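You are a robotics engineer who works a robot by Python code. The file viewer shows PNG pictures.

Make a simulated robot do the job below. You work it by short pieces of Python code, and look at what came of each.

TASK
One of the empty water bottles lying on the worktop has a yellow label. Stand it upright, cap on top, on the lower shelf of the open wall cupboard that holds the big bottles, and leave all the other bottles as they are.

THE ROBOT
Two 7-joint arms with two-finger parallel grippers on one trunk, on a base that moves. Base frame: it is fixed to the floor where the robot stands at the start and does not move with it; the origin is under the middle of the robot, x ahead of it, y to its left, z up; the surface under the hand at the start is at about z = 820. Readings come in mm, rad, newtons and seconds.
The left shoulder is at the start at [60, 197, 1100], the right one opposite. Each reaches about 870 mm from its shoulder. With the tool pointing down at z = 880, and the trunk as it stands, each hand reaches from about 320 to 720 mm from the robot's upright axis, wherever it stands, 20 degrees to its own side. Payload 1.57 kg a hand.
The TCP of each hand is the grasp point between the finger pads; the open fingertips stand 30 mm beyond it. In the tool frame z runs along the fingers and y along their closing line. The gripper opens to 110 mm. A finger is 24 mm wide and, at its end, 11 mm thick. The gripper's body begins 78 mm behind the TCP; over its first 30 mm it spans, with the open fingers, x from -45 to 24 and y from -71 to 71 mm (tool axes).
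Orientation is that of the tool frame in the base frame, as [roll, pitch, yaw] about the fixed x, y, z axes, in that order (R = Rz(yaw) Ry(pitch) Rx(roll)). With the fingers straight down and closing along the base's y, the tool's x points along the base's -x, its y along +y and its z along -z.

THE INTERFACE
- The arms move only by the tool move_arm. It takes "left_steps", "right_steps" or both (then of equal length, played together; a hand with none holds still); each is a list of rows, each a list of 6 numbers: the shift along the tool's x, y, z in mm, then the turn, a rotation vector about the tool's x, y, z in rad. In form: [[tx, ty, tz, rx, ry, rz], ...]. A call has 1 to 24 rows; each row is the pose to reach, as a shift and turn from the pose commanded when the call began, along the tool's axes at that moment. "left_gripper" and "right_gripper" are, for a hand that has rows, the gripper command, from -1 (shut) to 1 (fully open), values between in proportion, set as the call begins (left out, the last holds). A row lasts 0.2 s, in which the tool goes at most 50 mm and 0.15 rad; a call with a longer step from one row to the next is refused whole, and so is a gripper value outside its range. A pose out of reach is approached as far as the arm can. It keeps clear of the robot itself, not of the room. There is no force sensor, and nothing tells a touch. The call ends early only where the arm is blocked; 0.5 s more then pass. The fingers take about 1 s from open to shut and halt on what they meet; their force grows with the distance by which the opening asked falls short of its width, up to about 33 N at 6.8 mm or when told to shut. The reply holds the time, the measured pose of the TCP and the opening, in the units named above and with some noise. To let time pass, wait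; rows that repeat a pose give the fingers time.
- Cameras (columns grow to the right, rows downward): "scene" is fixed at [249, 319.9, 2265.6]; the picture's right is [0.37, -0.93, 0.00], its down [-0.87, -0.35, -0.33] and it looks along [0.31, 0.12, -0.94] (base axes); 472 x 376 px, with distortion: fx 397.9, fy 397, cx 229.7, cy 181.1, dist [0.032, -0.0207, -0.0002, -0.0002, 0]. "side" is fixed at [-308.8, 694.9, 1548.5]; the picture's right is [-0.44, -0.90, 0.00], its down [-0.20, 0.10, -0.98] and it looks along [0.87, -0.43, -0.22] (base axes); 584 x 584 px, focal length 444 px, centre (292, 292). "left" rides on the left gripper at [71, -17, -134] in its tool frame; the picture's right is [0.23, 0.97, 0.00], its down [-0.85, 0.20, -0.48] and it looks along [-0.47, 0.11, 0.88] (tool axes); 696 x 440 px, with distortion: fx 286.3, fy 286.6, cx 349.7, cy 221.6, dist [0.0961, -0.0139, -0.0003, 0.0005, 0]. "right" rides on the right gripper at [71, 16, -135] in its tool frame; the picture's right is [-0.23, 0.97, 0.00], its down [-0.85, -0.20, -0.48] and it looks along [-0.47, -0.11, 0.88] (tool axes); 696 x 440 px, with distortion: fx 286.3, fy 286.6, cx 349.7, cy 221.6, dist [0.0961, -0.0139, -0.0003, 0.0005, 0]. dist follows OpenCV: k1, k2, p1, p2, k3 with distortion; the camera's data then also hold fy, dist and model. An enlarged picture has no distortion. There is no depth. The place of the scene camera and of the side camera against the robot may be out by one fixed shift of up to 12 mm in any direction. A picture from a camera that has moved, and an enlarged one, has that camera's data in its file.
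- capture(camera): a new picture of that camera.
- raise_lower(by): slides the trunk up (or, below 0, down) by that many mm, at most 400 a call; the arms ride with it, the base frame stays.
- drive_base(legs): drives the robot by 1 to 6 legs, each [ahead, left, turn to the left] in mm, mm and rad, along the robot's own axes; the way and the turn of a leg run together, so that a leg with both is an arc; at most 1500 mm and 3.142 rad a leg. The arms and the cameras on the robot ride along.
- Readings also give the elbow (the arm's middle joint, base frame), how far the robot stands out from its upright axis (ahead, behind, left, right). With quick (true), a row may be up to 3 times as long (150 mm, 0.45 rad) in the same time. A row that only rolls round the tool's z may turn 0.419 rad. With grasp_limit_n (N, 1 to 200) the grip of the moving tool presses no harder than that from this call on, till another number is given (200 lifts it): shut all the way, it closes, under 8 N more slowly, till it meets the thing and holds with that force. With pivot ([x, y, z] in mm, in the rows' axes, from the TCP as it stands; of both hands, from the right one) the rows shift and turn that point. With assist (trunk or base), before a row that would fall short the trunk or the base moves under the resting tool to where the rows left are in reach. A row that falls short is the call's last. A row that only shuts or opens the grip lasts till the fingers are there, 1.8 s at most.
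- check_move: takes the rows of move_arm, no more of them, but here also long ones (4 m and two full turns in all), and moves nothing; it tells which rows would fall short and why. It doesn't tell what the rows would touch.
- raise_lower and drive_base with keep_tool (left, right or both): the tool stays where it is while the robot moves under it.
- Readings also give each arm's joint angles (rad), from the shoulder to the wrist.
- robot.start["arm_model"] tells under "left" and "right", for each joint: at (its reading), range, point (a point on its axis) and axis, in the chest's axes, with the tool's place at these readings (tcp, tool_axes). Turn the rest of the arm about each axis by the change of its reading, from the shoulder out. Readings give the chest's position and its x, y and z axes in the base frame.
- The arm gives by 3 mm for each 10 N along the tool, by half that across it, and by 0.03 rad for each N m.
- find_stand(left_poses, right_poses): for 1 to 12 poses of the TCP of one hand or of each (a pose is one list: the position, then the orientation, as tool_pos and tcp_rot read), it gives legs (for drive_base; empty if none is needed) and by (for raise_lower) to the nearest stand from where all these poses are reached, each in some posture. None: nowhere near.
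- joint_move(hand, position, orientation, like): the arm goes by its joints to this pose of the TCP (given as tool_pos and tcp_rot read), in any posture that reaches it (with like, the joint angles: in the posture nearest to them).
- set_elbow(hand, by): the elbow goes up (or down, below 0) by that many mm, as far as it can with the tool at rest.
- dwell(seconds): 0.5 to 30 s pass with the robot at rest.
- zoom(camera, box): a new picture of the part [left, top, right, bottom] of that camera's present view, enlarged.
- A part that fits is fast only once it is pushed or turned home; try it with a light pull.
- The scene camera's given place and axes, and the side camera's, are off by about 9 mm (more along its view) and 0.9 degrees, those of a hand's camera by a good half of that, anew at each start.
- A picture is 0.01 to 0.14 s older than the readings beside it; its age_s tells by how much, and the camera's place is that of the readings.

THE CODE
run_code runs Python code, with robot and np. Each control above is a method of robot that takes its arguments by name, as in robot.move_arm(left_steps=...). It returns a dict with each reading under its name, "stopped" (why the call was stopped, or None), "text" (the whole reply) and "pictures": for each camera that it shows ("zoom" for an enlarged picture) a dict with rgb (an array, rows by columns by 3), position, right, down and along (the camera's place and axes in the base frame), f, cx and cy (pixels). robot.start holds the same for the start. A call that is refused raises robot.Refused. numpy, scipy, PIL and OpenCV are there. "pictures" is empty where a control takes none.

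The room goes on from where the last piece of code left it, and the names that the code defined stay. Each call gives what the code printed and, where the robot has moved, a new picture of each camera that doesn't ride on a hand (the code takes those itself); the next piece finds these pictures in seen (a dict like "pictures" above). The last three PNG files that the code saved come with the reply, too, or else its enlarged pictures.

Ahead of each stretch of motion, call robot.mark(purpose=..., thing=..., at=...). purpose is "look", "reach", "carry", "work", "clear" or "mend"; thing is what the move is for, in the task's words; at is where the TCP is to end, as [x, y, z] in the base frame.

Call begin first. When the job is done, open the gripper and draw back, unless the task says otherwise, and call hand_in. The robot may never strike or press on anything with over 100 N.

Request:
begin()

```text
The code runs in /workdir/runs/start0.
clock: 0.0
left_tool_pos: [393.5, 467.8, 998.6]
left_tcp_rot: [-3.14, -0.002, 3.141]
left_finger_gap: 110.1
left_joint angles: [0.672, 0.368, -0.012, 1.758, 0.005, 1.014, -0.686]
left_elbow: [174.4, 288.0, 1375.3]
right_tool_pos: [374.3, 73.0, 998.1]
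right_tcp_rot: [-3.139, -0.001, -3.141]
right_finger_gap: 110.1
right_joint angles: [-0.415, 0.346, 0.358, 1.82, -0.141, 1.0, 0.831]
right_elbow: [181.6, -130.6, 1382.9]
trunk travel left (down, up): [-595.0, 395.0]
robot x, y, heading: [-1.9, 3.7, 0.003]
stands out: [447.0, 290.0, 539.0, 284.0]
chest position: [1.4, 1.9, 1098.6]
chest axes: [[1.0, 0.0, -0.0018], [0.0, 1.0, -0.0018], [0.0018, 0.0018, 1.0]]
at 0 s; pictures: scene, side
```

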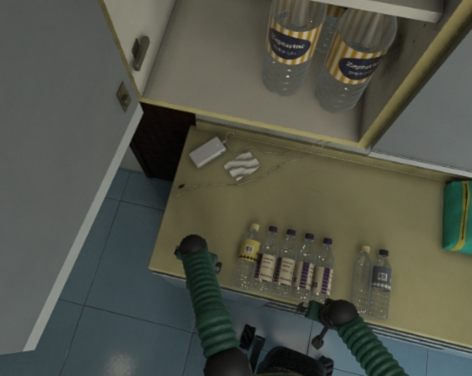

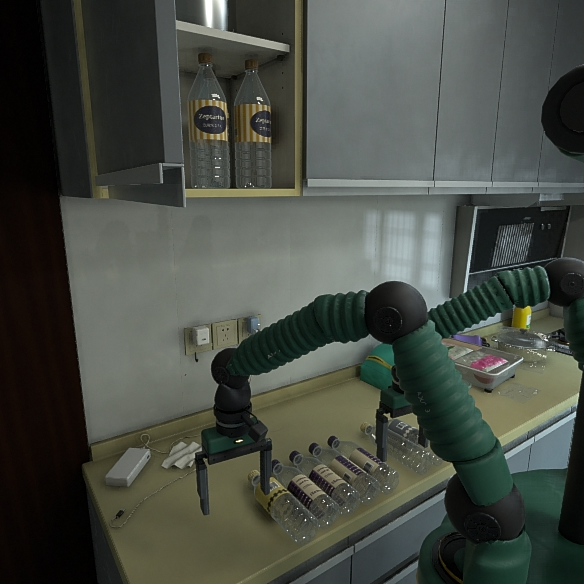

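```python
from PIL import Image
import json
print(robot.start.keys())
print(robot.start['text'])
print(json.dumps(robot.start['arm_model']))
for k,v in robot.start['pictures'].items():
    print(k,{a:(b if a!='rgb' else b.shape) for a,b in v.items()})
z1=robot.zoom(camera='scene',box=[200,200,420,340])
z2=robot.zoom(camera='side',box=[220,400,460,560])
l=robot.capture(camera='left')
Image.fromarray(z1['pictures']['zoom']['rgb']).save('a.png')
Image.fromarray(z2['pictures']['zoom']['rgb']).save('b.png')
Image.fromarray(l['pictures']['left']['rgb']).save('c.png')
for r in (z1,z2,l):
    for k,v in r['pictures'].items():
        print(k,{a:(b if a!='rgb' else b.shape) for a,b in v.items()})
```

```text
dict_keys(['stopped', 'text', 'clock', 'left_tool_pos', 'left_tcp_rot', 'left_finger_gap', 'left_joint angles', 'left_elbow', 'right_tool_pos', 'right_tcp_rot', 'right_finger_gap', 'right_joint angles', 'right_elbow', 'trunk travel left (down, up)', 'robot x, y, heading', 'stands out', 'chest position', 'chest axes', 'pictures', 'arm_model'])
clock: 0.0
left_tool_pos: [393.5, 467.8, 998.6]
left_tcp_rot: [-3.14, -0.002, 3.141]
left_finger_gap: 110.1
left_joint angles: [0.672, 0.368, -0.012, 1.758, 0.005, 1.014, -0.686]
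left_elbow: [174.4, 288.0, 1375.3]
right_tool_pos: [374.3, 73.0, 998.1]
right_tcp_rot: [-3.139, -0.001, -3.141]
right_finger_gap: 110.1
right_joint angles: [-0.415, 0.346, 0.358, 1.82, -0.141, 1.0, 0.831]
right_elbow: [181.6, -130.6, 1382.9]
trunk travel left (down, up): [-595.0, 395.0]
robot x, y, heading: [-1.9, 3.7, 0.003]
stands out: [447.0, 290.0, 539.0, 284.0]
chest position: [1.4, 1.9, 1098.6]
chest axes: [[1.0, 0.0, -0.0018], [0.0, 1.0, -0.0018], [0.0018, 0.0018, 1.0]]
{"left": {"at": [0.67213, 0.36861, -0.01169, 1.75842, 0.00471, 1.01369, -0.68557], "range": [[-2.25147, 2.25147], [-0.31416, 2.70526], [-2.56563, 2.56563], [0.03491, 2.56563], [-2.86234, 2.86234], [-2.00713, 2.00713], [-3.00197, 3.00197]], "point": [[58.2, 195.4, -98.6], [58.1, 195.2, 1.4], [84.2, 216.0, 88.4], [170.8, 285.4, 278.8], [250.5, 350.4, 256.9], [389.0, 463.7, 146.3], [389.2, 463.9, 76.3]], "axis": [[-0.0018, -0.0018, 1.0], [-0.6227, 0.7825, 0.0003], [-0.2803, -0.2227, -0.9337], [-0.6312, 0.7756, 0.0045], [-0.6583, -0.5387, 0.5257], [-0.6331, 0.7741, 0.0004], [-0.0024, -0.0026, 1.0]], "slides": [false, false, false, false, false, false, false], "tcp": [389.6, 464.3, -96.7], "tool_axes": [[-1.0, -0.0001, -0.0024], [-0.0001, 1.0, 0.0026], [0.0024, 0.0026, -1.0]]}, "right": {"at": [-0.41469, 0.34592, 0.35867, 1.82038, -0.14207, 0.99938, 0.83078], "range": [[-2.25147, 2.25147], [-0.31416, 2.70526], [-2.56563, 2.56563], [0.03491, 2.56563], [-2.86234, 2.86234], [-2.00713, 2.00713], [-3.00197, 3.00197]], "point": [[58.2, -199.0, -99.3], [58.1, -199.1, 0.7], [86.8, -186.6, 88.5], [177.6, -133.2, 282.0], [250.3, -61.0, 258.4], [369.9, 69.9, 145.2], [370.1, 70.1, 75.2]], "axis": [[0.0018, 0.0018, -1.0], [-0.4029, 0.9152, 0.0009], [0.3086, 0.1349, 0.9416], [-0.6797, 0.7237, 0.1191], [0.5685, 0.6224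, -0.5379], [-0.7385, 0.6742, -0.0003], [0.0026, 0.0024, -1.0]], "slides": [false, false, false, false, false, false, false], "tcp": [370.5, 70.5, -97.8], "tool_axes": [[-1.0, -0.0002, -0.0026], [-0.0002, 1.0, 0.0024], [0.0026, 0.0024, -1.0]]}}
scene {'position': array([ 249. ,  319.9, 2265.6]), 'right': array([ 0.3732, -0.9278,  0.    ]), 'down': array([-0.8747, -0.3518, -0.3333]), 'along': array([ 0.3092,  0.1244, -0.9428]), 'f': 397.9, 'cx': 229.7, 'cy': 181.1, 'fy': 397.0, 'dist': array([ 0.032 , -0.0207, -0.0002, -0.0002,  0.    ]), 'model': 'radial', 'age_s': 0.092, 'rgb': (376, 472, 3)}
right {'position': array([ 302.4,   91.7, 1133.9]), 'right': array([ 0.2264,  0.9741, -0.0015]), 'down': array([ 0.8553, -0.1981,  0.4788]), 'along': array([ 0.466 , -0.1096, -0.878 ]), 'f': 286.3, 'cx': 349.7, 'cy': 221.6, 'fy': 286.6, 'dist': array([ 0.0961, -0.0139, -0.0003,  0.0005,  0.    ]), 'model': 'radial', 'age_s': 0.112, 'rgb': (440, 696, 3)}
left {'position': array([ 321.4,  451.5, 1134. ]), 'right': array([-0.2268,  0.9739, -0.0022]), 'down': array([0.8558, 0.2003, 0.477 ]), 'along': array([ 0.4649,  0.1063, -0.8789]), 'f': 286.3, 'cx': 349.7, 'cy': 221.6, 'fy': 286.6, 'dist': array([ 0.0961, -0.0139, -0.0003,  0.0005,  0.    ]), 'model': 'radial', 'age_s': 0.094, 'rgb': (440, 696, 3)}
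side {'position': array([-308.8,  694.9, 1548.5]), 'right': array([-0.4436, -0.8962,  0.    ]), 'down': array([-0.1964,  0.0972, -0.9757]), 'along': array([ 0.8745, -0.4328, -0.2192]), 'f': 443.8, 'cx': 292.0, 'cy': 292.0, 'age_s': 0.092, 'rgb': (584, 584, 3)}
zoom {'position': array([ 249. ,  319.9, 2265.6]), 'right': array([ 0.3732, -0.9278,  0.    ]), 'down': array([-0.8747, -0.3518, -0.3333]), 'along': array([ 0.3092,  0.1244, -0.9428]), 'f': 858.3, 'cx': 63.9, 'cy': -3.3, 'age_s': 0.092, 'rgb': (376, 472, 3)}
zoom {'position': array([-308.8,  694.9, 1548.5]), 'right': array([-0.4436, -0.8962,  0.    ]), 'down': array([-0.1964,  0.0972, -0.9757]), 'along': array([ 0.8745, -0.4328, -0.2192]), 'f': 1079.8, 'cx': 175.2, 'cy': -126.5, 'age_s': 0.092, 'rgb': (584, 584, 3)}
left {'position': array([ 321.4,  451.5, 1134. ]), 'right': array([-0.2268,  0.9739, -0.0022]), 'down': array([0.8558, 0.2003, 0.477 ]), 'along': array([ 0.4649,  0.1063, -0.8789]), 'f': 286.3, 'cx': 349.7, 'cy': 221.6, 'fy': 286.6, 'dist': array([ 0.0961, -0.0139, -0.0003,  0.0005,  0.    ]), 'model': 'radial', 'age_s': 0.094, 'rgb': (440, 696, 3)}
at 0 s; pictures: a.png, b.png, c.png
```

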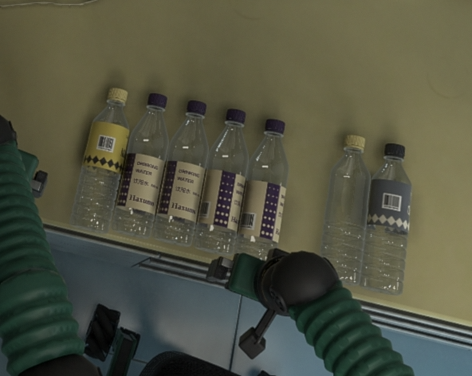

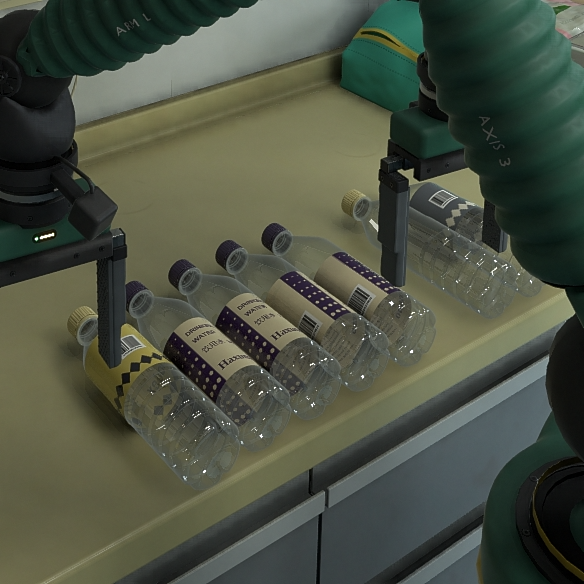

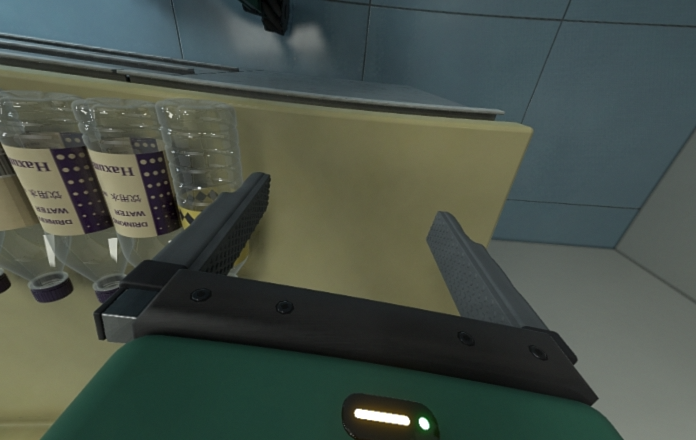

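```python
import cv2
from scipy.spatial.transform import Rotation as Rot
def save(p,name,scale=1,gain=1.0):
    im=p['rgb']
    if gain!=1: im=np.clip(255*(im/255.)**(1/gain),0,255).astype(np.uint8)
    if scale!=1: im=cv2.resize(im,None,fx=scale,fy=scale,interpolation=cv2.INTER_CUBIC)
    Image.fromarray(im).save(name)
def ray(p,u,v):
    x=(u-p['cx'])/p['f']; y=(v-p['cy'])/p.get('fy',p['f'])
    if 'dist' in p:
        K=np.array([[p['f'],0,p['cx']],[0,p['fy'],p['cy']],[0,0,1]])
        x,y=cv2.undistortPoints(np.array([[[u,v]]],float),K,np.array(p['dist']))[0,0]
    d=np.array(p['right'])*x+np.array(p['down'])*y+np.array(p['along'])
    return np.array(p['position'],float),d/np.linalg.norm(d)
def hit(p,u,v,val,ax=2):
    o,d=ray(p,u,v); return o+d*(val-o[ax])/d[ax]
def tri(*obs):
    A=np.zeros((3,3));b=np.zeros(3);rs=[]
    for p,u,v in obs:
        o,d=ray(p,u,v);M=np.eye(3)-np.outer(d,d);A+=M;b+=M@o;rs.append((o,M))
    X=np.linalg.solve(A,b)
    return X.round(1),[round(float(np.linalg.norm(M@(X-o))),1) for o,M in rs]
def proj(p,X):
    d=np.array(X,float)-p['position']
    c=np.array([d@p['right'],d@p['down'],d@p['along']])
    if 'dist' in p:
        K=np.array([[p['f'],0,p['cx']],[0,p['fy'],p['cy']],[0,0,1]])
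        return cv2.projectPoints(c[None],np.zeros(3),np.zeros(3),K,np.array(p['dist']))[0][0,0]
    return np.array([p['cx']+p['f']*c[0]/c[2],p['cy']+p['f']*c[1]/c[2]])
def zoom(cam,box): return robot.zoom(camera=cam,box=box)['pictures']['zoom']
def cap(cam): return robot.capture(camera=cam)['pictures'][cam]
S0=robot.start['pictures']
Zs1=zoom('scene',[215,215,315,295]); save(Zs1,'a.png',2,1.3)
Zd1=zoom('side',[235,450,335,550]); save(Zd1,'b.png',1.5,1.3)
R0=cap('right'); L0=cap('left'); save(R0,'c.png',1.5,1.2)
```

```text
at 0 s; pictures: a.png, b.png, c.png
```

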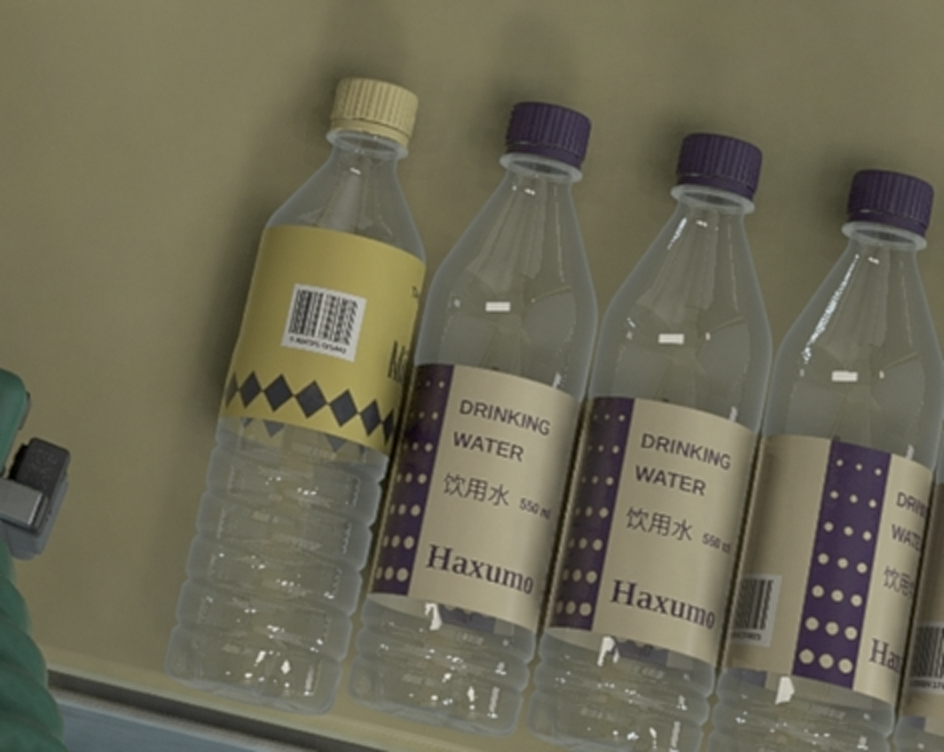

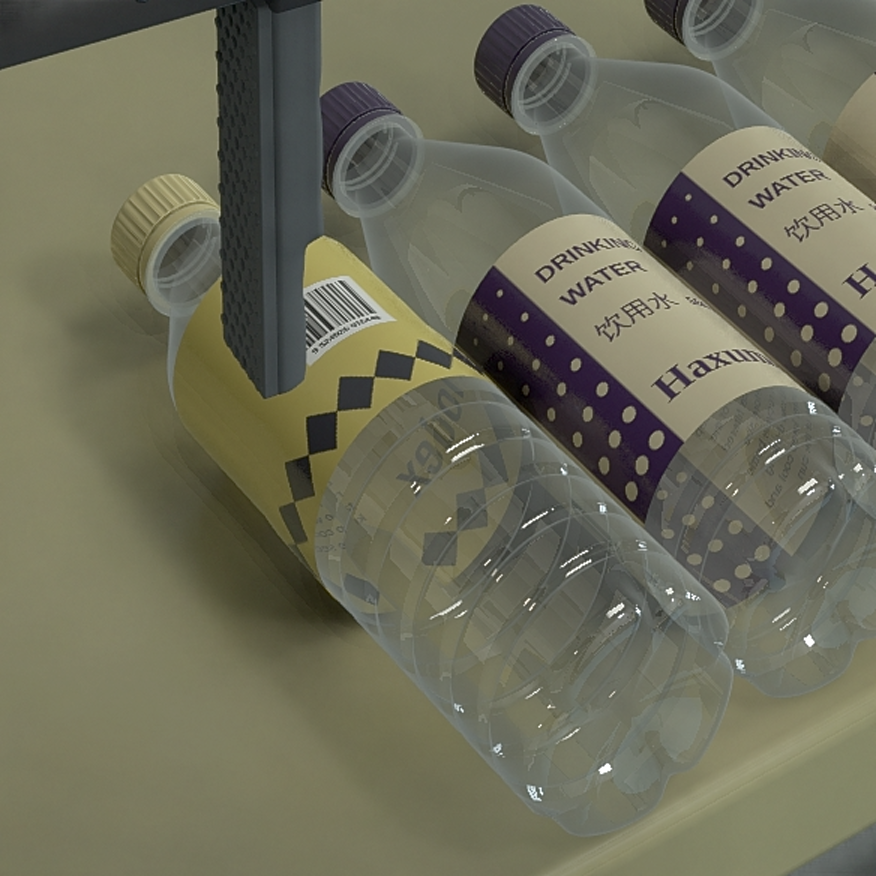

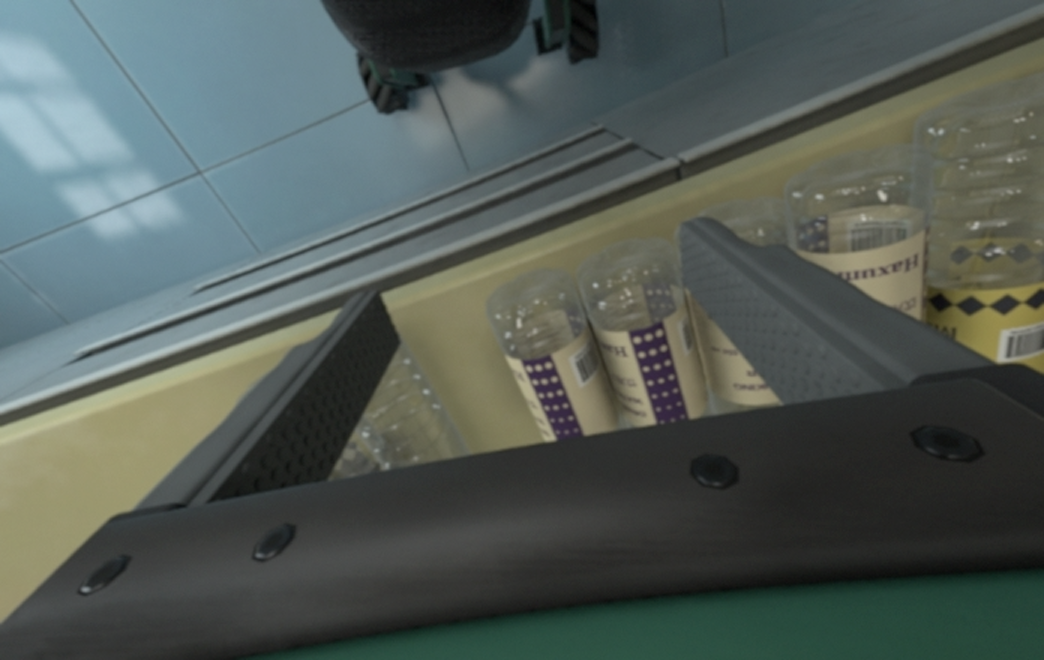

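```python
Zs2=zoom('scene',[100,0,440,200]); save(Zs2,'a.png',2,1.3)
Zd2=zoom('side',[70,0,330,230]); save(Zd2,'b.png',1.6,1.5)
save(S0['scene'],'c.png',2,1.3)
print({a:b for a,b in Zs2.items() if a!='rgb'})
print({a:b for a,b in Zd2.items() if a!='rgb'})
```

```text
{'position': array([ 249. ,  319.9, 2265.6]), 'right': array([ 0.3732, -0.9278,  0.    ]), 'down': array([-0.8747, -0.3518, -0.3333]), 'along': array([ 0.3092,  0.1244, -0.9428]), 'f': 555.6, 'cx': 180.3, 'cy': 273.7, 'age_s': 0.092}
{'position': array([-308.8,  694.9, 1548.5]), 'right': array([-0.4436, -0.8962,  0.    ]), 'down': array([-0.1964,  0.0972, -0.9757]), 'along': array([ 0.8745, -0.4328, -0.2192]), 'f': 996.8, 'cx': 498.6, 'cy': 655.9, 'age_s': 0.092}
at 0 s; pictures: a.png, b.png, c.png
```

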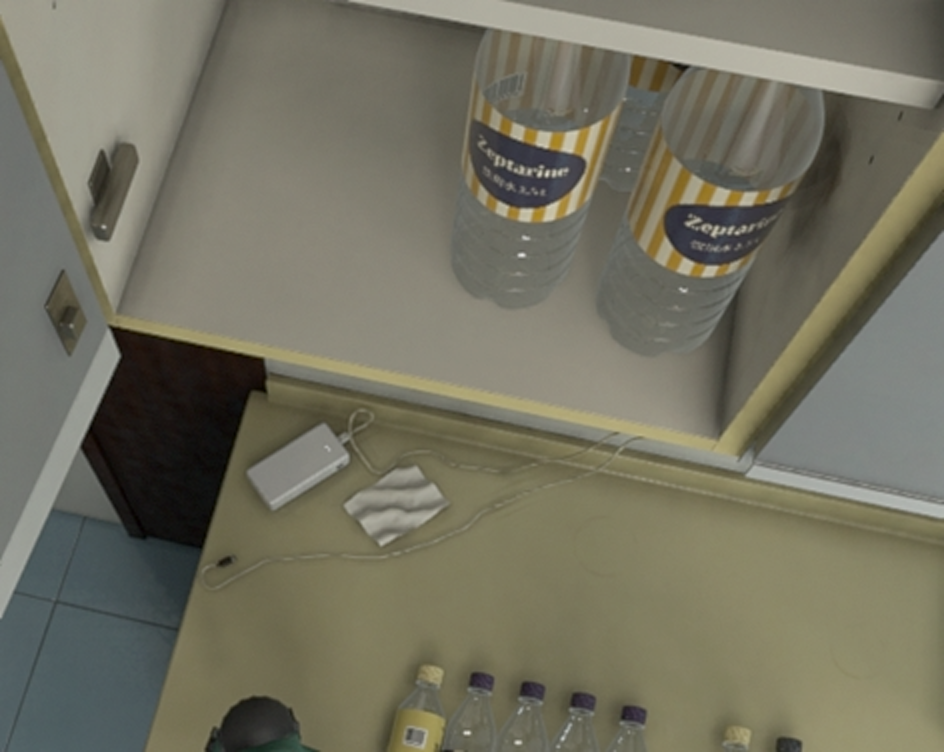

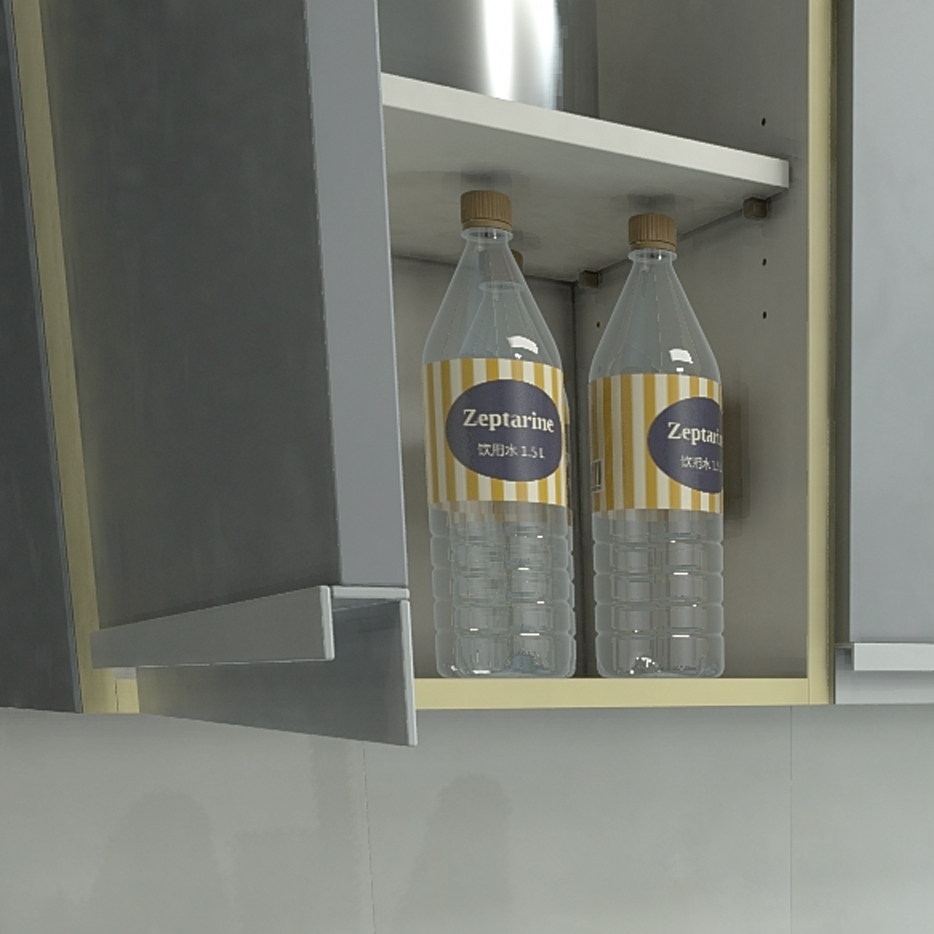

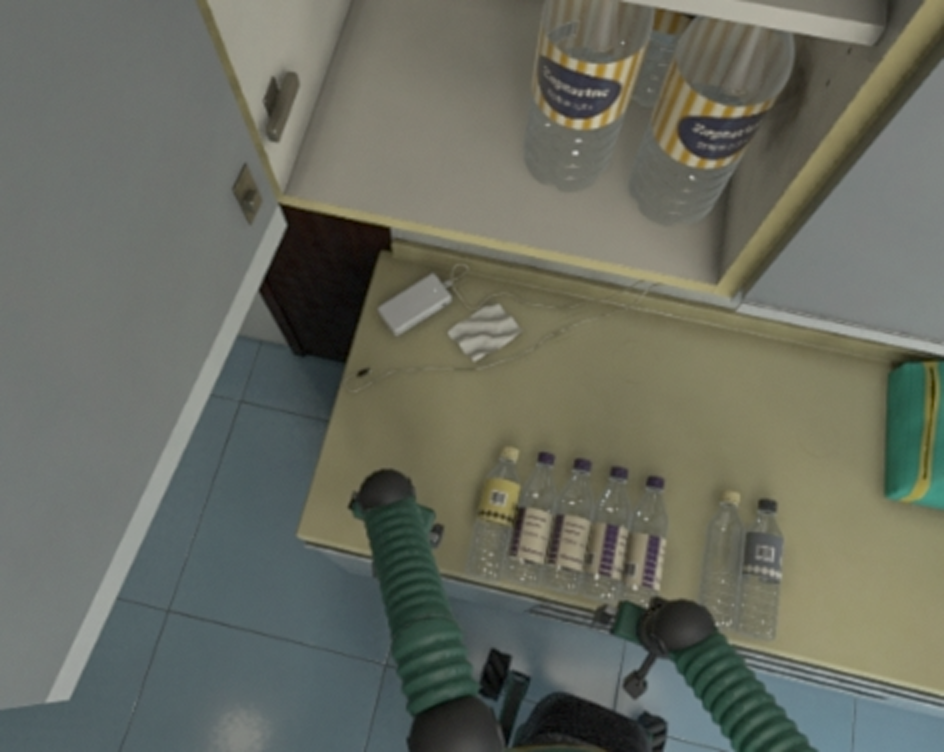

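```python
np.set_printoptions(precision=3,suppress=True)
def P(p,u,v,s): return (p,(u+0.5)/s-0.5,(v+0.5)/s-0.5)
print('yellow cap centre',tri(P(Zs1,375,108,2),P(Zd1,166,228,1.5)))
print('purple cap1',tri(P(Zs1,548,131,2),P(Zd1,360,133,1.5)))
print('purple cap2',tri(P(Zs1,720,163,2),P(Zd1,524,54,1.5)))
print('barcode tr corner', tri(P(Zs1,366,298,2),P(Zd1,349,277,1.5)))
print('barcode br corner', tri(P(Zs1,358,363,2),P(Zd1,396,320,1.5)))
print('shelf front right top',tri(P(Zs2,720,441,2),P(Zd2,807,679,1.6)))
print('upper shelf front right bottom',tri(P(Zs2,935,108,2),P(Zd2,788,187,1.6)))
print('door tip bottom',tri(P(S0['scene'],68,700,2),P(Zd2,416,745,1.6)))
print('worktop corner', tri(P(S0['scene'],381,252,2),(S0['side'],83,464)))
for z in (845,850,855):
    print(z,[hit(*P(Zs1,u,v,2),z).round(1) for u,v in [(378,85),(375,108),(368,143),(255,700),(262,235),(426,265),(217,420),(388,455),(170,660),(340,690),(548,131)]])
```

```text
yellow cap centre (array([577.6, 357.6, 883. ]), [0.7, 0.7])
purple cap1 (array([592.9, 293.3, 883.9]), [0.3, 0.3])
purple cap2 (array([606.9, 231.4, 882.9]), [2.0, 2.0])
barcode tr corner (array([504.7, 335. , 907.6]), [0.7, 0.7])
barcode br corner (array([482.2, 330.6, 908.2]), [2.1, 2.1])
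shelf front right top (array([ 650.3,  211.5, 1556.2]), [2.0, 2.0])
upper shelf front right bottom (array([ 676.6,  212.7, 1857.6]), [1.4, 1.4])
door tip bottom (array([  86.5,  605.7, 1536.7]), [2.7, 2.7])
worktop corner (array([867.8, 731.8, 853.5]), [5.9, 5.9])
845 [array([595.2, 360.1, 845. ]), array([586.3, 358. , 845. ]), array([572.4, 355.6, 845. ]), array([362.6, 320.5, 845. ]), array([523.9, 380.5, 845. ]), array([536.4, 318.3, 845. ]), array([452.2, 370.8, 845. ]), array([464. , 306.5, 845. ]), array([364.2, 354.7, 845. ]), array([377.6, 292.8, 845. ]), array([602.7, 292.8, 845. ])]
850 [array([594., 360., 850.]), array([585.1, 357.8, 850. ]), array([571.3, 355.5, 850. ]), array([362.2, 320.5, 850. ]), array([522.9, 380.3, 850. ]), array([535.4, 318.3, 850. ]), array([451.5, 370.6, 850. ]), array([463.3, 306.6, 850. ]), array([363.8, 354.6, 850. ]), array([377.1, 292.9, 850. ]), array([601.5, 292.9, 850. ])]
855 [array([592.8, 359.8, 855. ]), array([583.9, 357.7, 855. ]), array([570.1, 355.3, 855. ]), array([361.8, 320.4, 855. ]), array([521.9, 380.1, 855. ]), array([534.4, 318.3, 855. ]), array([450.8, 370.4, 855. ]), array([462.5, 306.6, 855. ]), array([363.4, 354.4, 855. ]), array([376.7, 293. , 855. ]), array([600.2, 293. , 855. ])]
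at 0 s; pictures: none, as the robot has not moved
```

```python
ZL1=zoom('left',[0,80,280,320]); save(ZL1,'a.png',1.6,1.2)
ZR1=zoom('right',[480,60,696,270]); save(ZR1,'b.png',1.6,1.2)
Zd3=zoom('side',[170,400,330,560]); save(Zd3,'c.png',1.6,1.4)
for p in (ZL1,ZR1,Zd3): print({a:(b if a!='rgb' else b.shape) for a,b in p.items()})
```

```text
{'position': array([ 321.4,  451.5, 1134. ]), 'right': array([-0.227,  0.974, -0.002]), 'down': array([0.856, 0.2  , 0.477]), 'along': array([ 0.465,  0.106, -0.879]), 'f': 537.9, 'cx': 629.1, 'cy': 258.7, 'age_s': 0.094, 'rgb': (441, 696, 3)}
{'position': array([ 302.4,   91.7, 1133.9]), 'right': array([ 0.226,  0.974, -0.002]), 'down': array([ 0.855, -0.198,  0.479]), 'along': array([ 0.466, -0.11 , -0.878]), 'f': 624.6, 'cx': -34.8, 'cy': 337.3, 'age_s': 0.112, 'rgb': (441, 696, 3)}
{'position': array([-308.8,  694.9, 1548.5]), 'right': array([-0.444, -0.896,  0.   ]), 'down': array([-0.196,  0.097, -0.976]), 'along': array([ 0.875, -0.433, -0.219]), 'f': 1619.7, 'cx': 445.3, 'cy': -394.2, 'age_s': 0.092, 'rgb': (584, 584, 3)}
at 0 s; pictures: a.png, b.png, c.png
```

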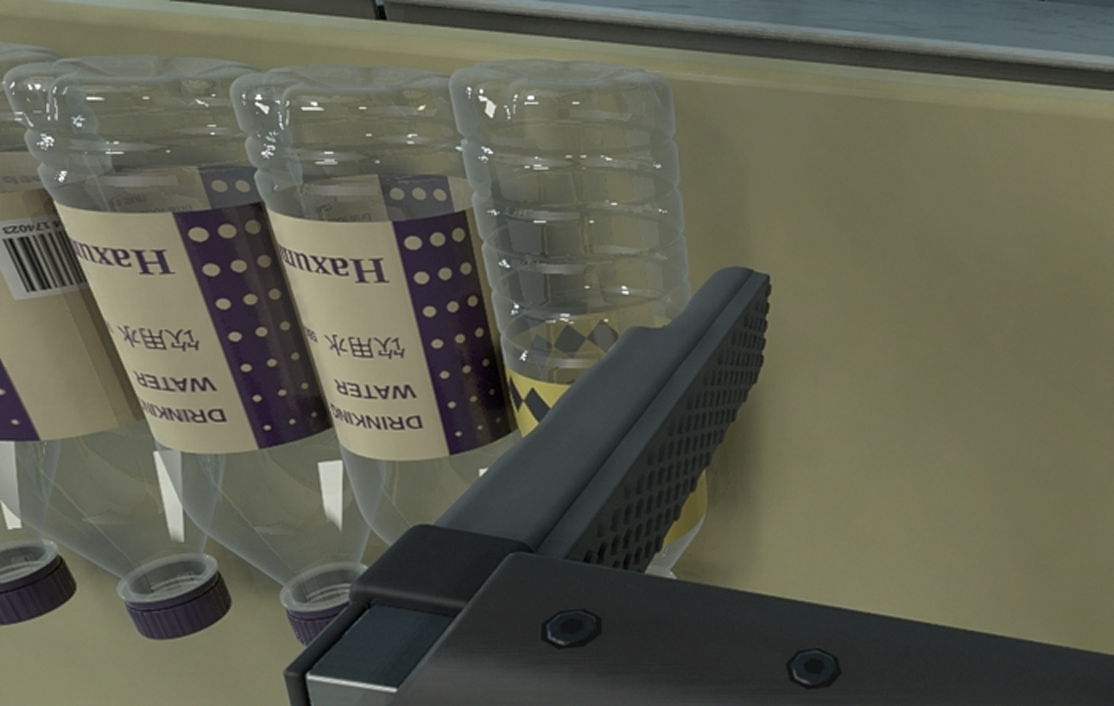

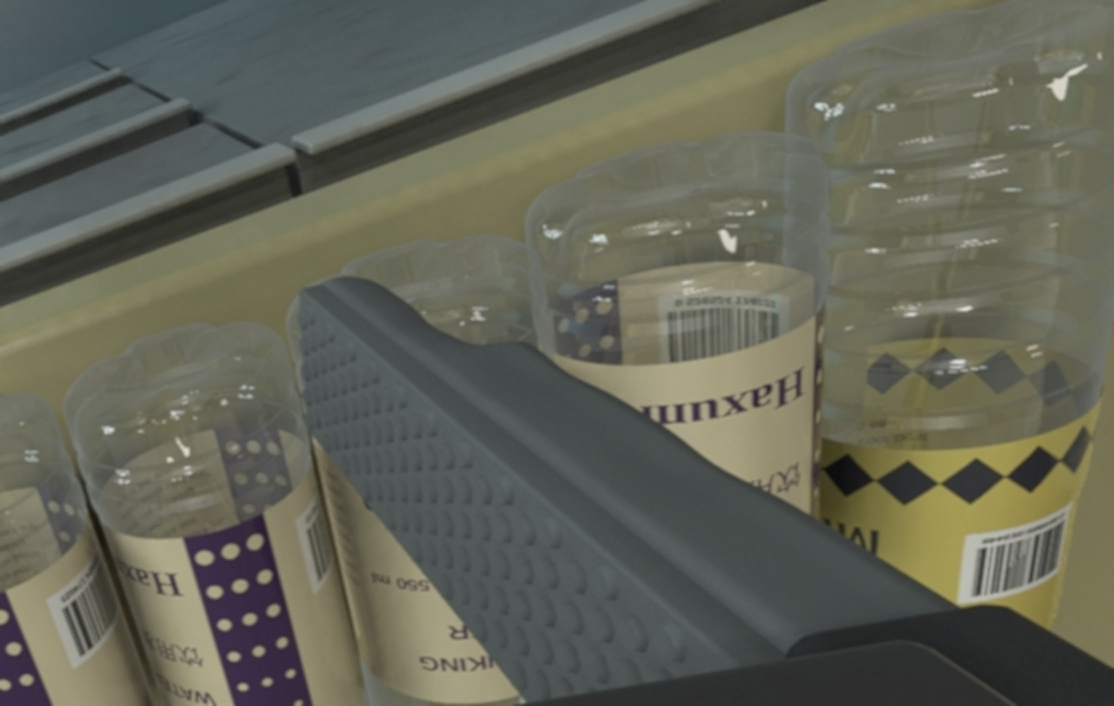

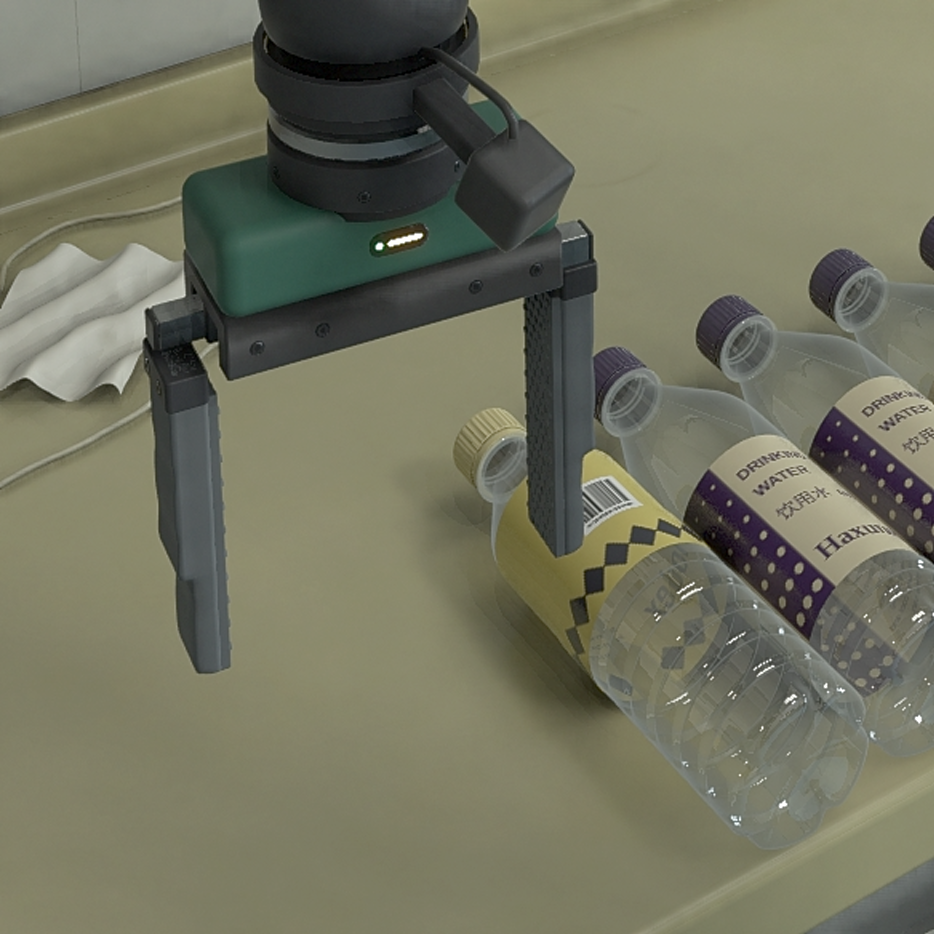

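```python
def tool(r,h='left'):
    return np.array(r[h+'_tool_pos'],float),Rot.from_euler('xyz',r[h+'_tcp_rot']).as_matrix()
pL,RL=tool(robot.start); pR,RR=tool(robot.start,'right')
print('A L/R',tri(P(ZL1,392,222,1.6),P(ZR1,815,311,1.6)),'fixed',tri(P(Zs1,408,596,2),P(Zd1,683,441,1.5)))
for y in (-66,-55,55,66):
    for x in (12,-12):
        X=pL+RL@np.array([x,y,30]); print(x,y,(proj(Zd3,X)*1.6).round(0),(proj(ZL1,X)*1.6).round(0), proj(L0,X).round(0))
Zd4=zoom('side',[360,380,460,480]); save(Zd4,'a.png',1.6,1.4)
Zs4=zoom('scene',[280,270,380,350]); save(Zs4,'b.png',2,1.4)
ZL2=zoom('left',[400,180,520,260]); save(ZL2,'c.png',1.4,1.2)
for y in (-66,-55,55,66):
    for x in (12,-12):
        X=pR+RR@np.array([x,y,30]); print(x,y,(proj(Zd4,X)*1.6).round(0),(proj(Zs4,X)*2).round(0),(proj(ZR1,X)*1.6).round(0),(proj(ZL2,pL+RL@np.array([x,y,30]))*1.4).round(0))
```

```text
A L/R (array([426.4, 291.7, 883.7]), [5.3, 5.3]) fixed (array([412.5, 285.2, 905.7]), [2.5, 2.5])
12 -66 [581. 583.] [690. 222.] [243. 157.]
-12 -66 [553. 540.] [684. 333.] [241. 194.]
12 -55 [550. 593.] [747. 234.] [262. 161.]
-12 -55 [523. 550.] [737. 344.] [259. 198.]
12 55 [224. 700.] [1274.  351.] [439. 200.]
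-12 55 [203. 652.] [1234.  446.] [426. 233.]
12 66 [189. 712.] [1322.  362.] [456. 204.]
-12 66 [169. 663.] [1280.  456.] [442. 236.]
12 -66 [671. 684.] [554. 528.] [-432.  478.] [-1164.  -175.]
-12 -66 [602. 634.] [576. 456.] [-382.  587.] [-1180.   110.]
12 -55 [637. 695.] [522. 515.] [-375.  466.] [-1017.  -143.]
-12 -55 [568. 645.] [543. 443.] [-329.  576.] [-1043.   139.]
12 55 [274. 818.] [200. 382.] [233. 331.] [342. 158.]
-12 55 [210. 763.] [223. 312.] [246. 457.] [238. 405.]
12 66 [236. 831.] [169. 369.] [299. 316.] [468. 186.]
-12 66 [172. 775.] [192. 299.] [307. 444.] [358. 429.]
at 0 s; pictures: a.png, b.png, c.png
```

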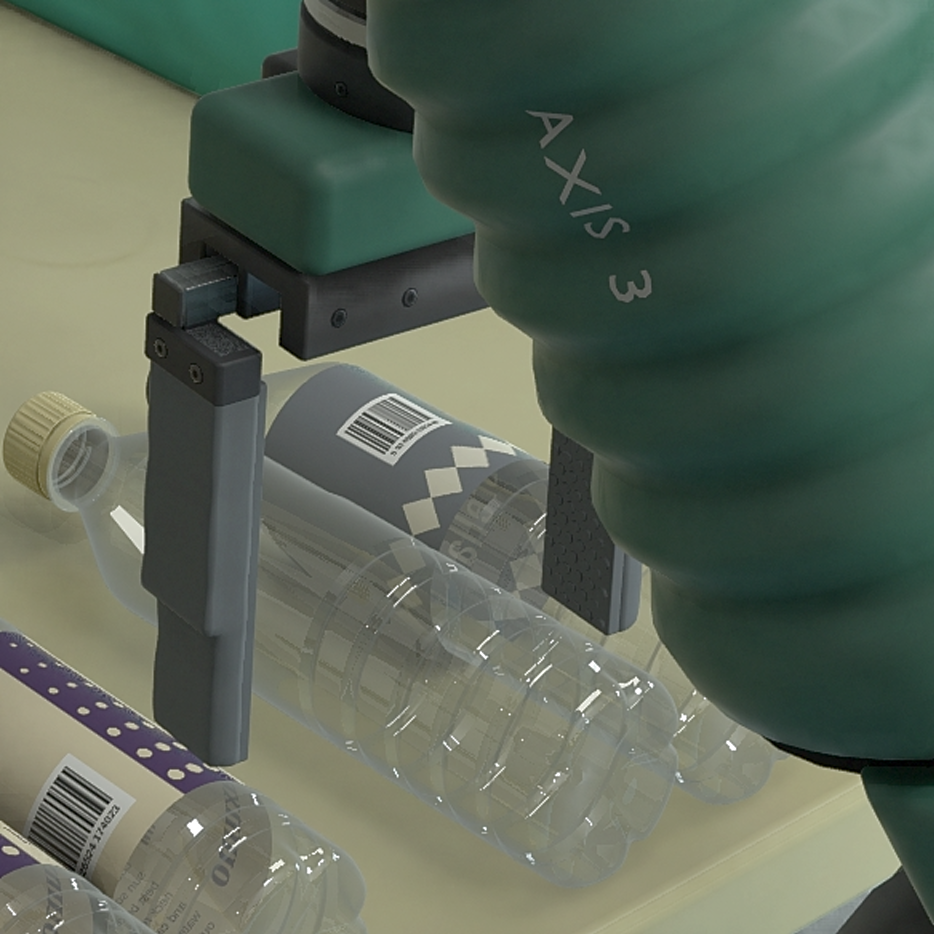

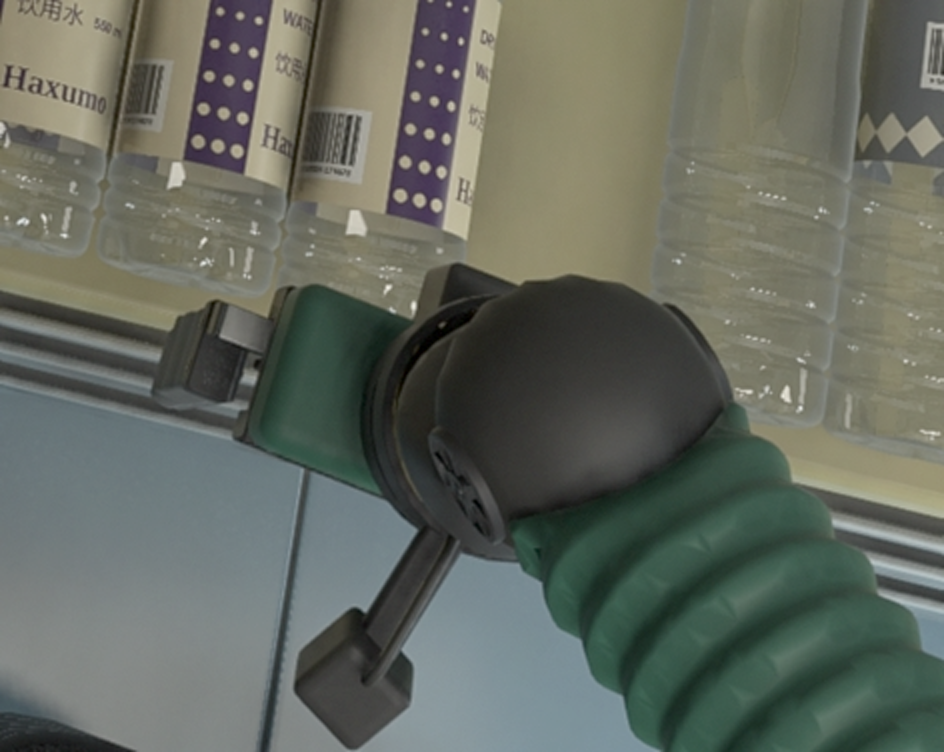

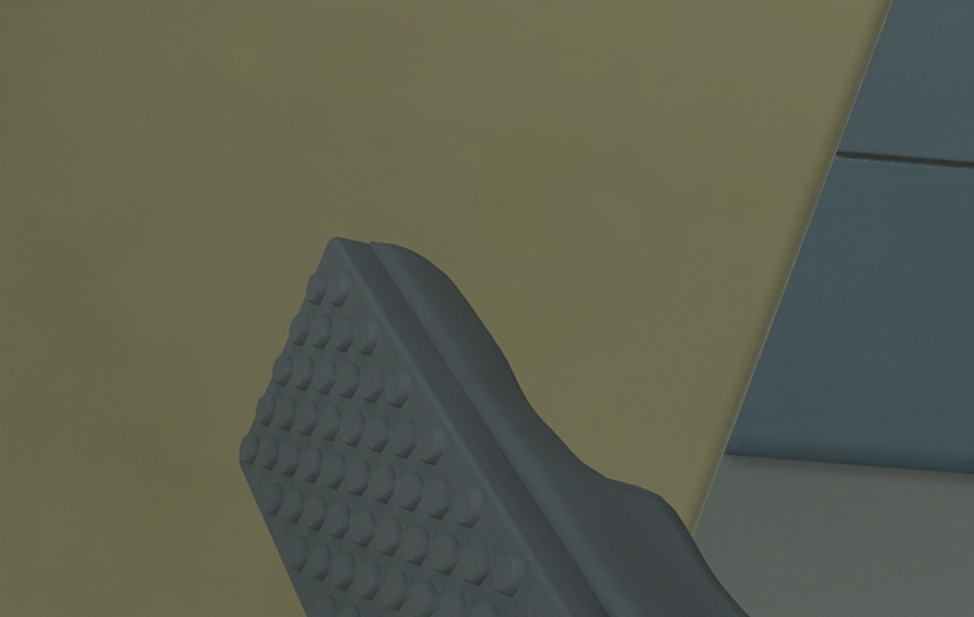

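```python
from scipy.optimize import least_squares
Zs5=zoom('scene',[160,225,230,285]); save(Zs5,'a.png',2,1.5)
ZR2=zoom('right',[180,170,330,290]); save(ZR2,'b.png',1.4,1.6)
ZR3=zoom('right',[300,160,520,310]); save(ZR3,'c.png',1.4,1.2)
for y in (-66,-55,55,66):
    for x in (12,-12):
        X=pR+RR@np.array([x,y,30]); print(x,y,(proj(ZR2,X)*1.4).round(0),(proj(ZR3,X)*1.4).round(0),(proj(Zs5,pL+RL@np.array([x,y,30]))*2).round(0))
```

```text
12 -66 [406. 174.] [-201.  180.] [802. 575.]
-12 -66 [480. 336.] [-142.  310.] [838. 487.]
12 -55 [490. 156.] [-134.  165.] [763. 559.]
-12 -55 [559. 319.] [-78. 297.] [798. 471.]
12 55 [1392.  -44.] [591.   5.] [369. 397.]
-12 55 [1410.  143.] [606. 155.] [407. 311.]
12 66 [1489.  -65.] [669. -12.] [330. 381.]
-12 66 [1501.  124.] [679. 140.] [368. 295.]
at 0 s; pictures: a.png, b.png, c.png
```

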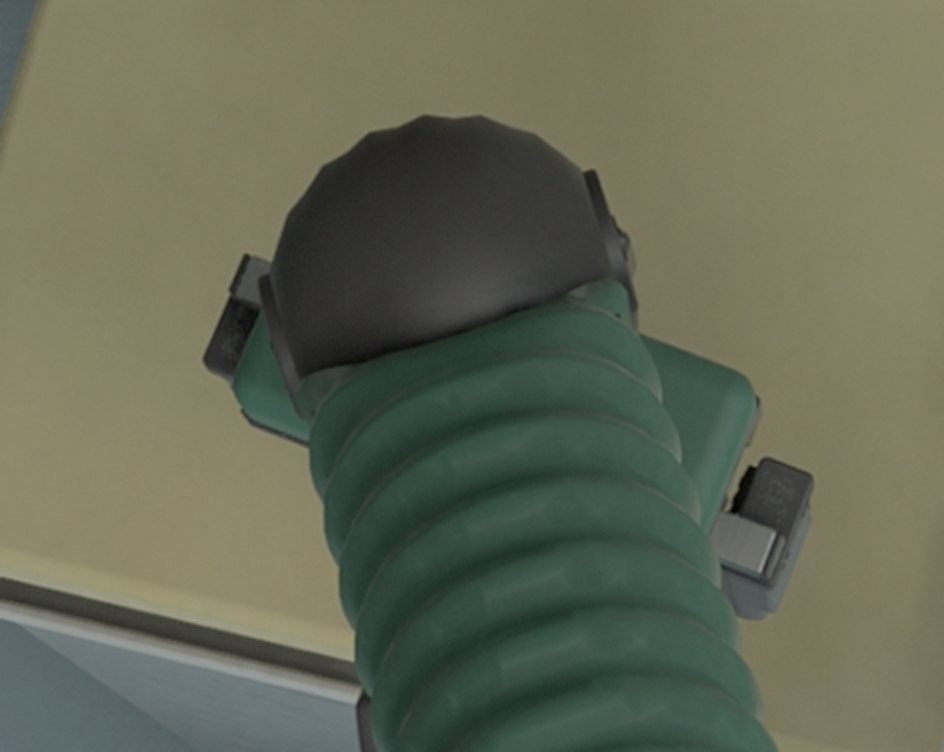

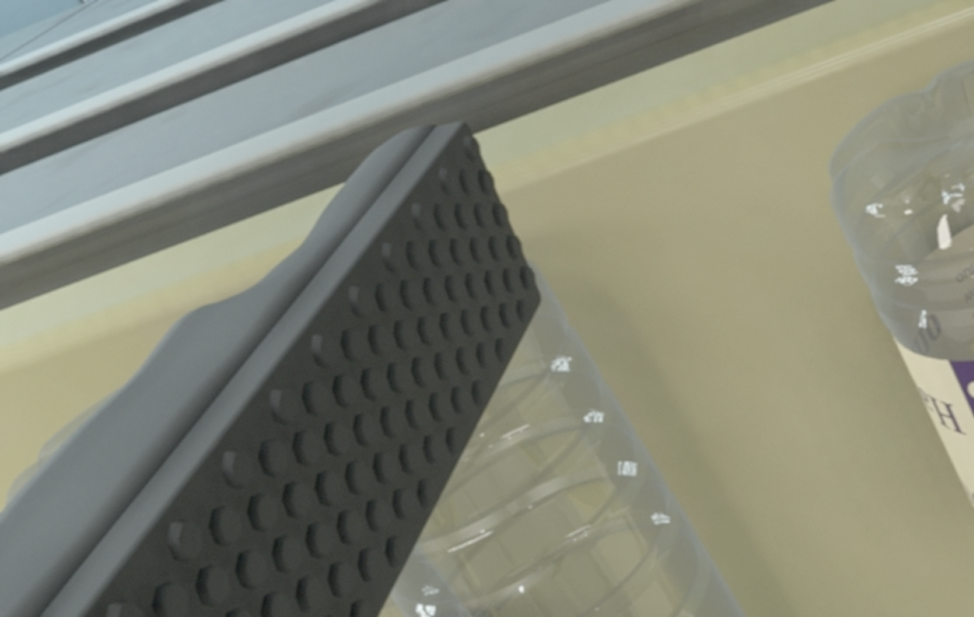

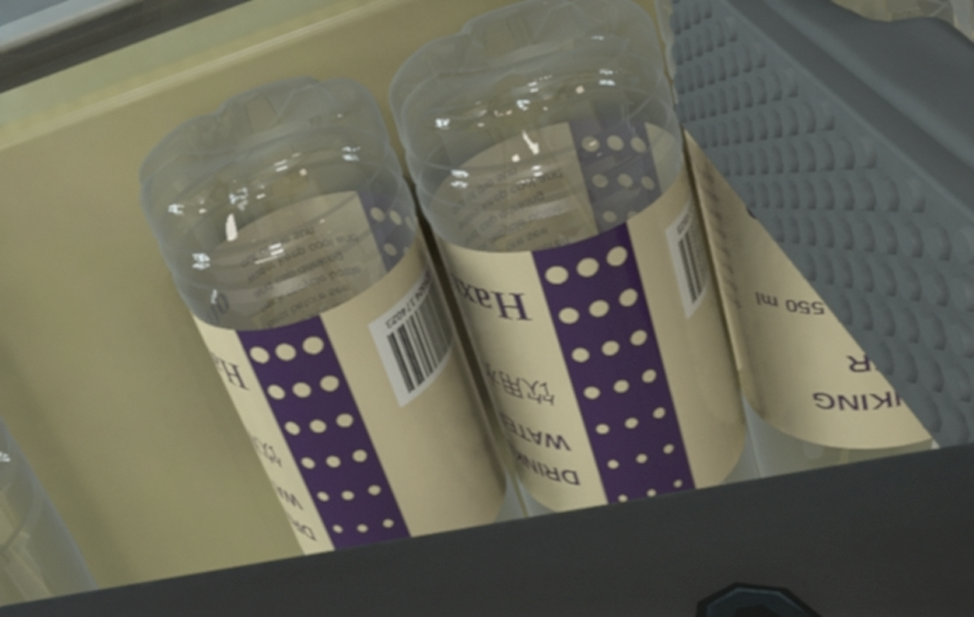

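```python
for nm,c in [('scene',[Zs1,Zs2,Zs4,Zs5,S0['scene']]),('side',[Zd1,Zd2,Zd3,Zd4,S0['side']]),('left',[ZL1,ZL2,L0]),('right',[ZR1,ZR2,ZR3,R0])]:
    for p in c: p['cam']=nm
for p in (ZL1,ZL2,L0): p['Rt']=RL
for p in (ZR1,ZR2,ZR3,R0): p['Rt']=RR
CAMS=['scene','side','left','right']
def corr(p,th):
    i=CAMS.index(p['cam']); t=th[6*i:6*i+3]; w=th[6*i+3:6*i+6]
    if i>=2: t=p['Rt']@t; w=p['Rt']@w
    else: t=t+th[24:27]
    q=dict(p); R=Rot.from_rotvec(w).as_matrix()
    q['position']=p['position']+t
    for k in ('right','down','along'): q[k]=R@p[k]
    return q
pts={
'A':[P(Zs1,408,596,2),P(Zd1,683,441,1.5),P(ZL1,392,222,1.6),P(ZR1,815,311,1.6)],
'B':[P(Zs1,454,365,2),P(Zd1,494,266,1.5),P(ZL1,450,456,1.6)],
'C':[P(Zs1,592,630,2),P(Zd1,870,340,1.5),P(ZL1,172,212,1.6)],
'D':[P(Zs1,634,398,2),P(Zd1,682,172,1.5),P(ZL1,260,448,1.6)],
'E':[P(Zs1,355,362,2),P(Zd1,396,320,1.5),P(ZR1,966,537,1.6)],
'F':[P(Zs1,367,298,2),P(Zd1,348,276,1.5),P(ZR1,957,604,1.6)],
'H':[P(Zs4,442,229,2),P(ZR3,236,330,1.4)],
'I':[P(Zs4,363,183,2),P(ZR3,368,325,1.4),P(Zd4,136,801,1.6)],
'J':[P(Zs4,372,113,2),P(ZR3,401,406,1.4),P(Zd4,70,753,1.6)],
'K':[P(Zs4,241,176,2),P(ZR3,532,252,1.4),P(ZR1,184,538,1.6)],
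'shelfFR':[P(Zs2,720,441,2),P(Zd2,807,679,1.6)],
'ushelf':[P(Zs2,935,108,2),P(Zd2,788,187,1.6)],
'door':[P(S0['scene'],68,700,2),P(Zd2,416,745,1.6)],
}
def T(p,R,x,y,z=30): return p+R@np.array([x,y,z])
known=[(T(pL,RL,12,-55.5),P(Zd3,556,556,1.6)),(T(pL,RL,-12,-55.5),P(Zd3,528,516,1.6)),(T(pL,RL,12,55.5),P(Zd3,230,668,1.6)),
(T(pR,RR,12,-55.5),P(Zd4,608,634,1.6)),(T(pR,RR,-12,-55.5),P(Zd4,543,588,1.6)),(T(pR,RR,12,55.5),P(Zd4,248,761,1.6)),
(T(pL,RL,12,-55.5),P(ZL1,769,273,1.6)),(T(pL,RL,12,55.5),P(ZL2,335,237,1.4)),(T(pL,RL,-12,55.5),P(ZL2,240,462,1.4)),
(T(pR,RR,12,-55.5),P(ZR2,465,122,1.4)),(T(pR,RR,-12,-55.5),P(ZR2,541,297,1.4)),(T(pR,RR,12,55.5),P(ZR1,300,291,1.6)),
(T(pL,RL,12,-64),P(Zs5,768,617,2)),(T(pR,RR,12,64),P(Zs4,153,398,2))]
def miss(X,o,th):
    q=corr(o[0],th); oo,d=ray(q,o[1],o[2]); v=X-oo
    return v-d*(v@d)
def fit(verbose=True):
    names=list(pts)
    x0=np.concatenate([np.zeros(28)]+[tri(*pts[n])[0] for n in names])
    sig=np.array(([6]*3+[.01]*3)*2+([3.5]*3+[.006]*3)*2+[6]*3+[2])
    def res(x):
        th=x[:28]; r=[th/sig]
        for i,n in enumerate(names):
            for o in pts[n]: r.append(miss(x[28+3*i:31+3*i],o,th)/(0.8 if n not in('door',) else 3))
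        for X,o in known: r.append(miss(X+np.array([0,0,th[27]]),o,th)/(0.8 if o[0]['cam']!='scene' else 2.5))
        return np.concatenate(r)
    s=least_squares(res,x0,loss='soft_l1',x_scale=np.concatenate([sig,np.ones(len(x0)-28)]))
    th=s.x[:28]
    if verbose:
        print(th[:24].reshape(4,6),th[24:])
        for i,n in enumerate(names): print(n,s.x[28+3*i:31+3*i].round(1),[round(np.linalg.norm(miss(s.x[28+3*i:31+3*i],o,th)),1) for o in pts[n]])
        print([round(np.linalg.norm(miss(X+np.array([0,0,th[27]]),o,th)),1) for X,o in known])
    return th
TH=fit()
def C(p,u,v,s=1): return P(corr(p,TH),u,v,s)
print('yellow cap centre',tri(C(Zs1,375,108,2),C(Zd1,166,228,1.5)))
print('purple cap1',tri(C(Zs1,548,131,2),C(Zd1,360,133,1.5)))
print('purple cap2',tri(C(Zs1,720,163,2),C(Zd1,524,54,1.5),C(ZL1,178,604,1.6)))
```

```text
[[ 2.465 -3.531 -7.29  -0.    -0.01  -0.01 ]
 [-9.527  6.22   5.408  0.009  0.002 -0.007]
 [ 8.615 -3.895 -5.361 -0.     0.002  0.003]
 [-9.262 -5.203 13.89   0.004 -0.002 -0.002]] [-3.162  1.306 -0.619  0.216]
A [427.4 278.1 877.1] [np.float64(0.1), np.float64(0.4), np.float64(0.7), np.float64(0.9)]
B [511.2 290.2 878.3] [np.float64(0.4), np.float64(0.5), np.float64(0.1)]
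C [440.3 212.7 876.3] [np.float64(0.4), np.float64(1.2), np.float64(0.5)]
D [523.7 224.6 878.1] [np.float64(0.5), np.float64(0.5), np.float64(0.4)]
E [498.8 324.9 881.7] [np.float64(0.3), np.float64(0.2), np.float64(0.4)]
F [522.3 328.6 880.9] [np.float64(0.3), np.float64(0.4), np.float64(0.2)]
H [462.2  47.5 875.7] [np.float64(0.2), np.float64(0.2)]
I [466.7  78.9 878. ] [np.float64(0.5), np.float64(0.4), np.float64(0.2)]
J [491.   82.9 879.2] [np.float64(0.2), np.float64(0.2), np.float64(0.1)]
K [453.2 119.6 880.9] [np.float64(0.6), np.float64(0.3), np.float64(0.2)]
shelfFR [ 653.7  203.7 1554.7] [np.float64(0.2), np.float64(0.2)]
ushelf [ 672.6  206.  1859.4] [np.float64(0.2), np.float64(0.2)]
door [  99.   602.3 1538.2] [np.float64(0.8), np.float64(0.8)]
[np.float64(0.7), np.float64(0.4), np.float64(1.0), np.float64(0.4), np.float64(0.4), np.float64(0.7), np.float64(0.4), np.float64(0.3), np.float64(0.4), np.float64(0.4), np.float64(0.6), np.float64(1.0), np.float64(2.1), np.float64(1.2)]
yellow cap centre (array([597.1, 351.4, 855.5]), [0.1, 0.1])
purple cap1 (array([611.7, 285.5, 856.7]), [1.5, 1.5])
purple cap2 (array([603.3, 217.5, 883.7]), [14.9, 19.8, 27.1])
at 0 s; pictures: none, as the robot has not moved
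```

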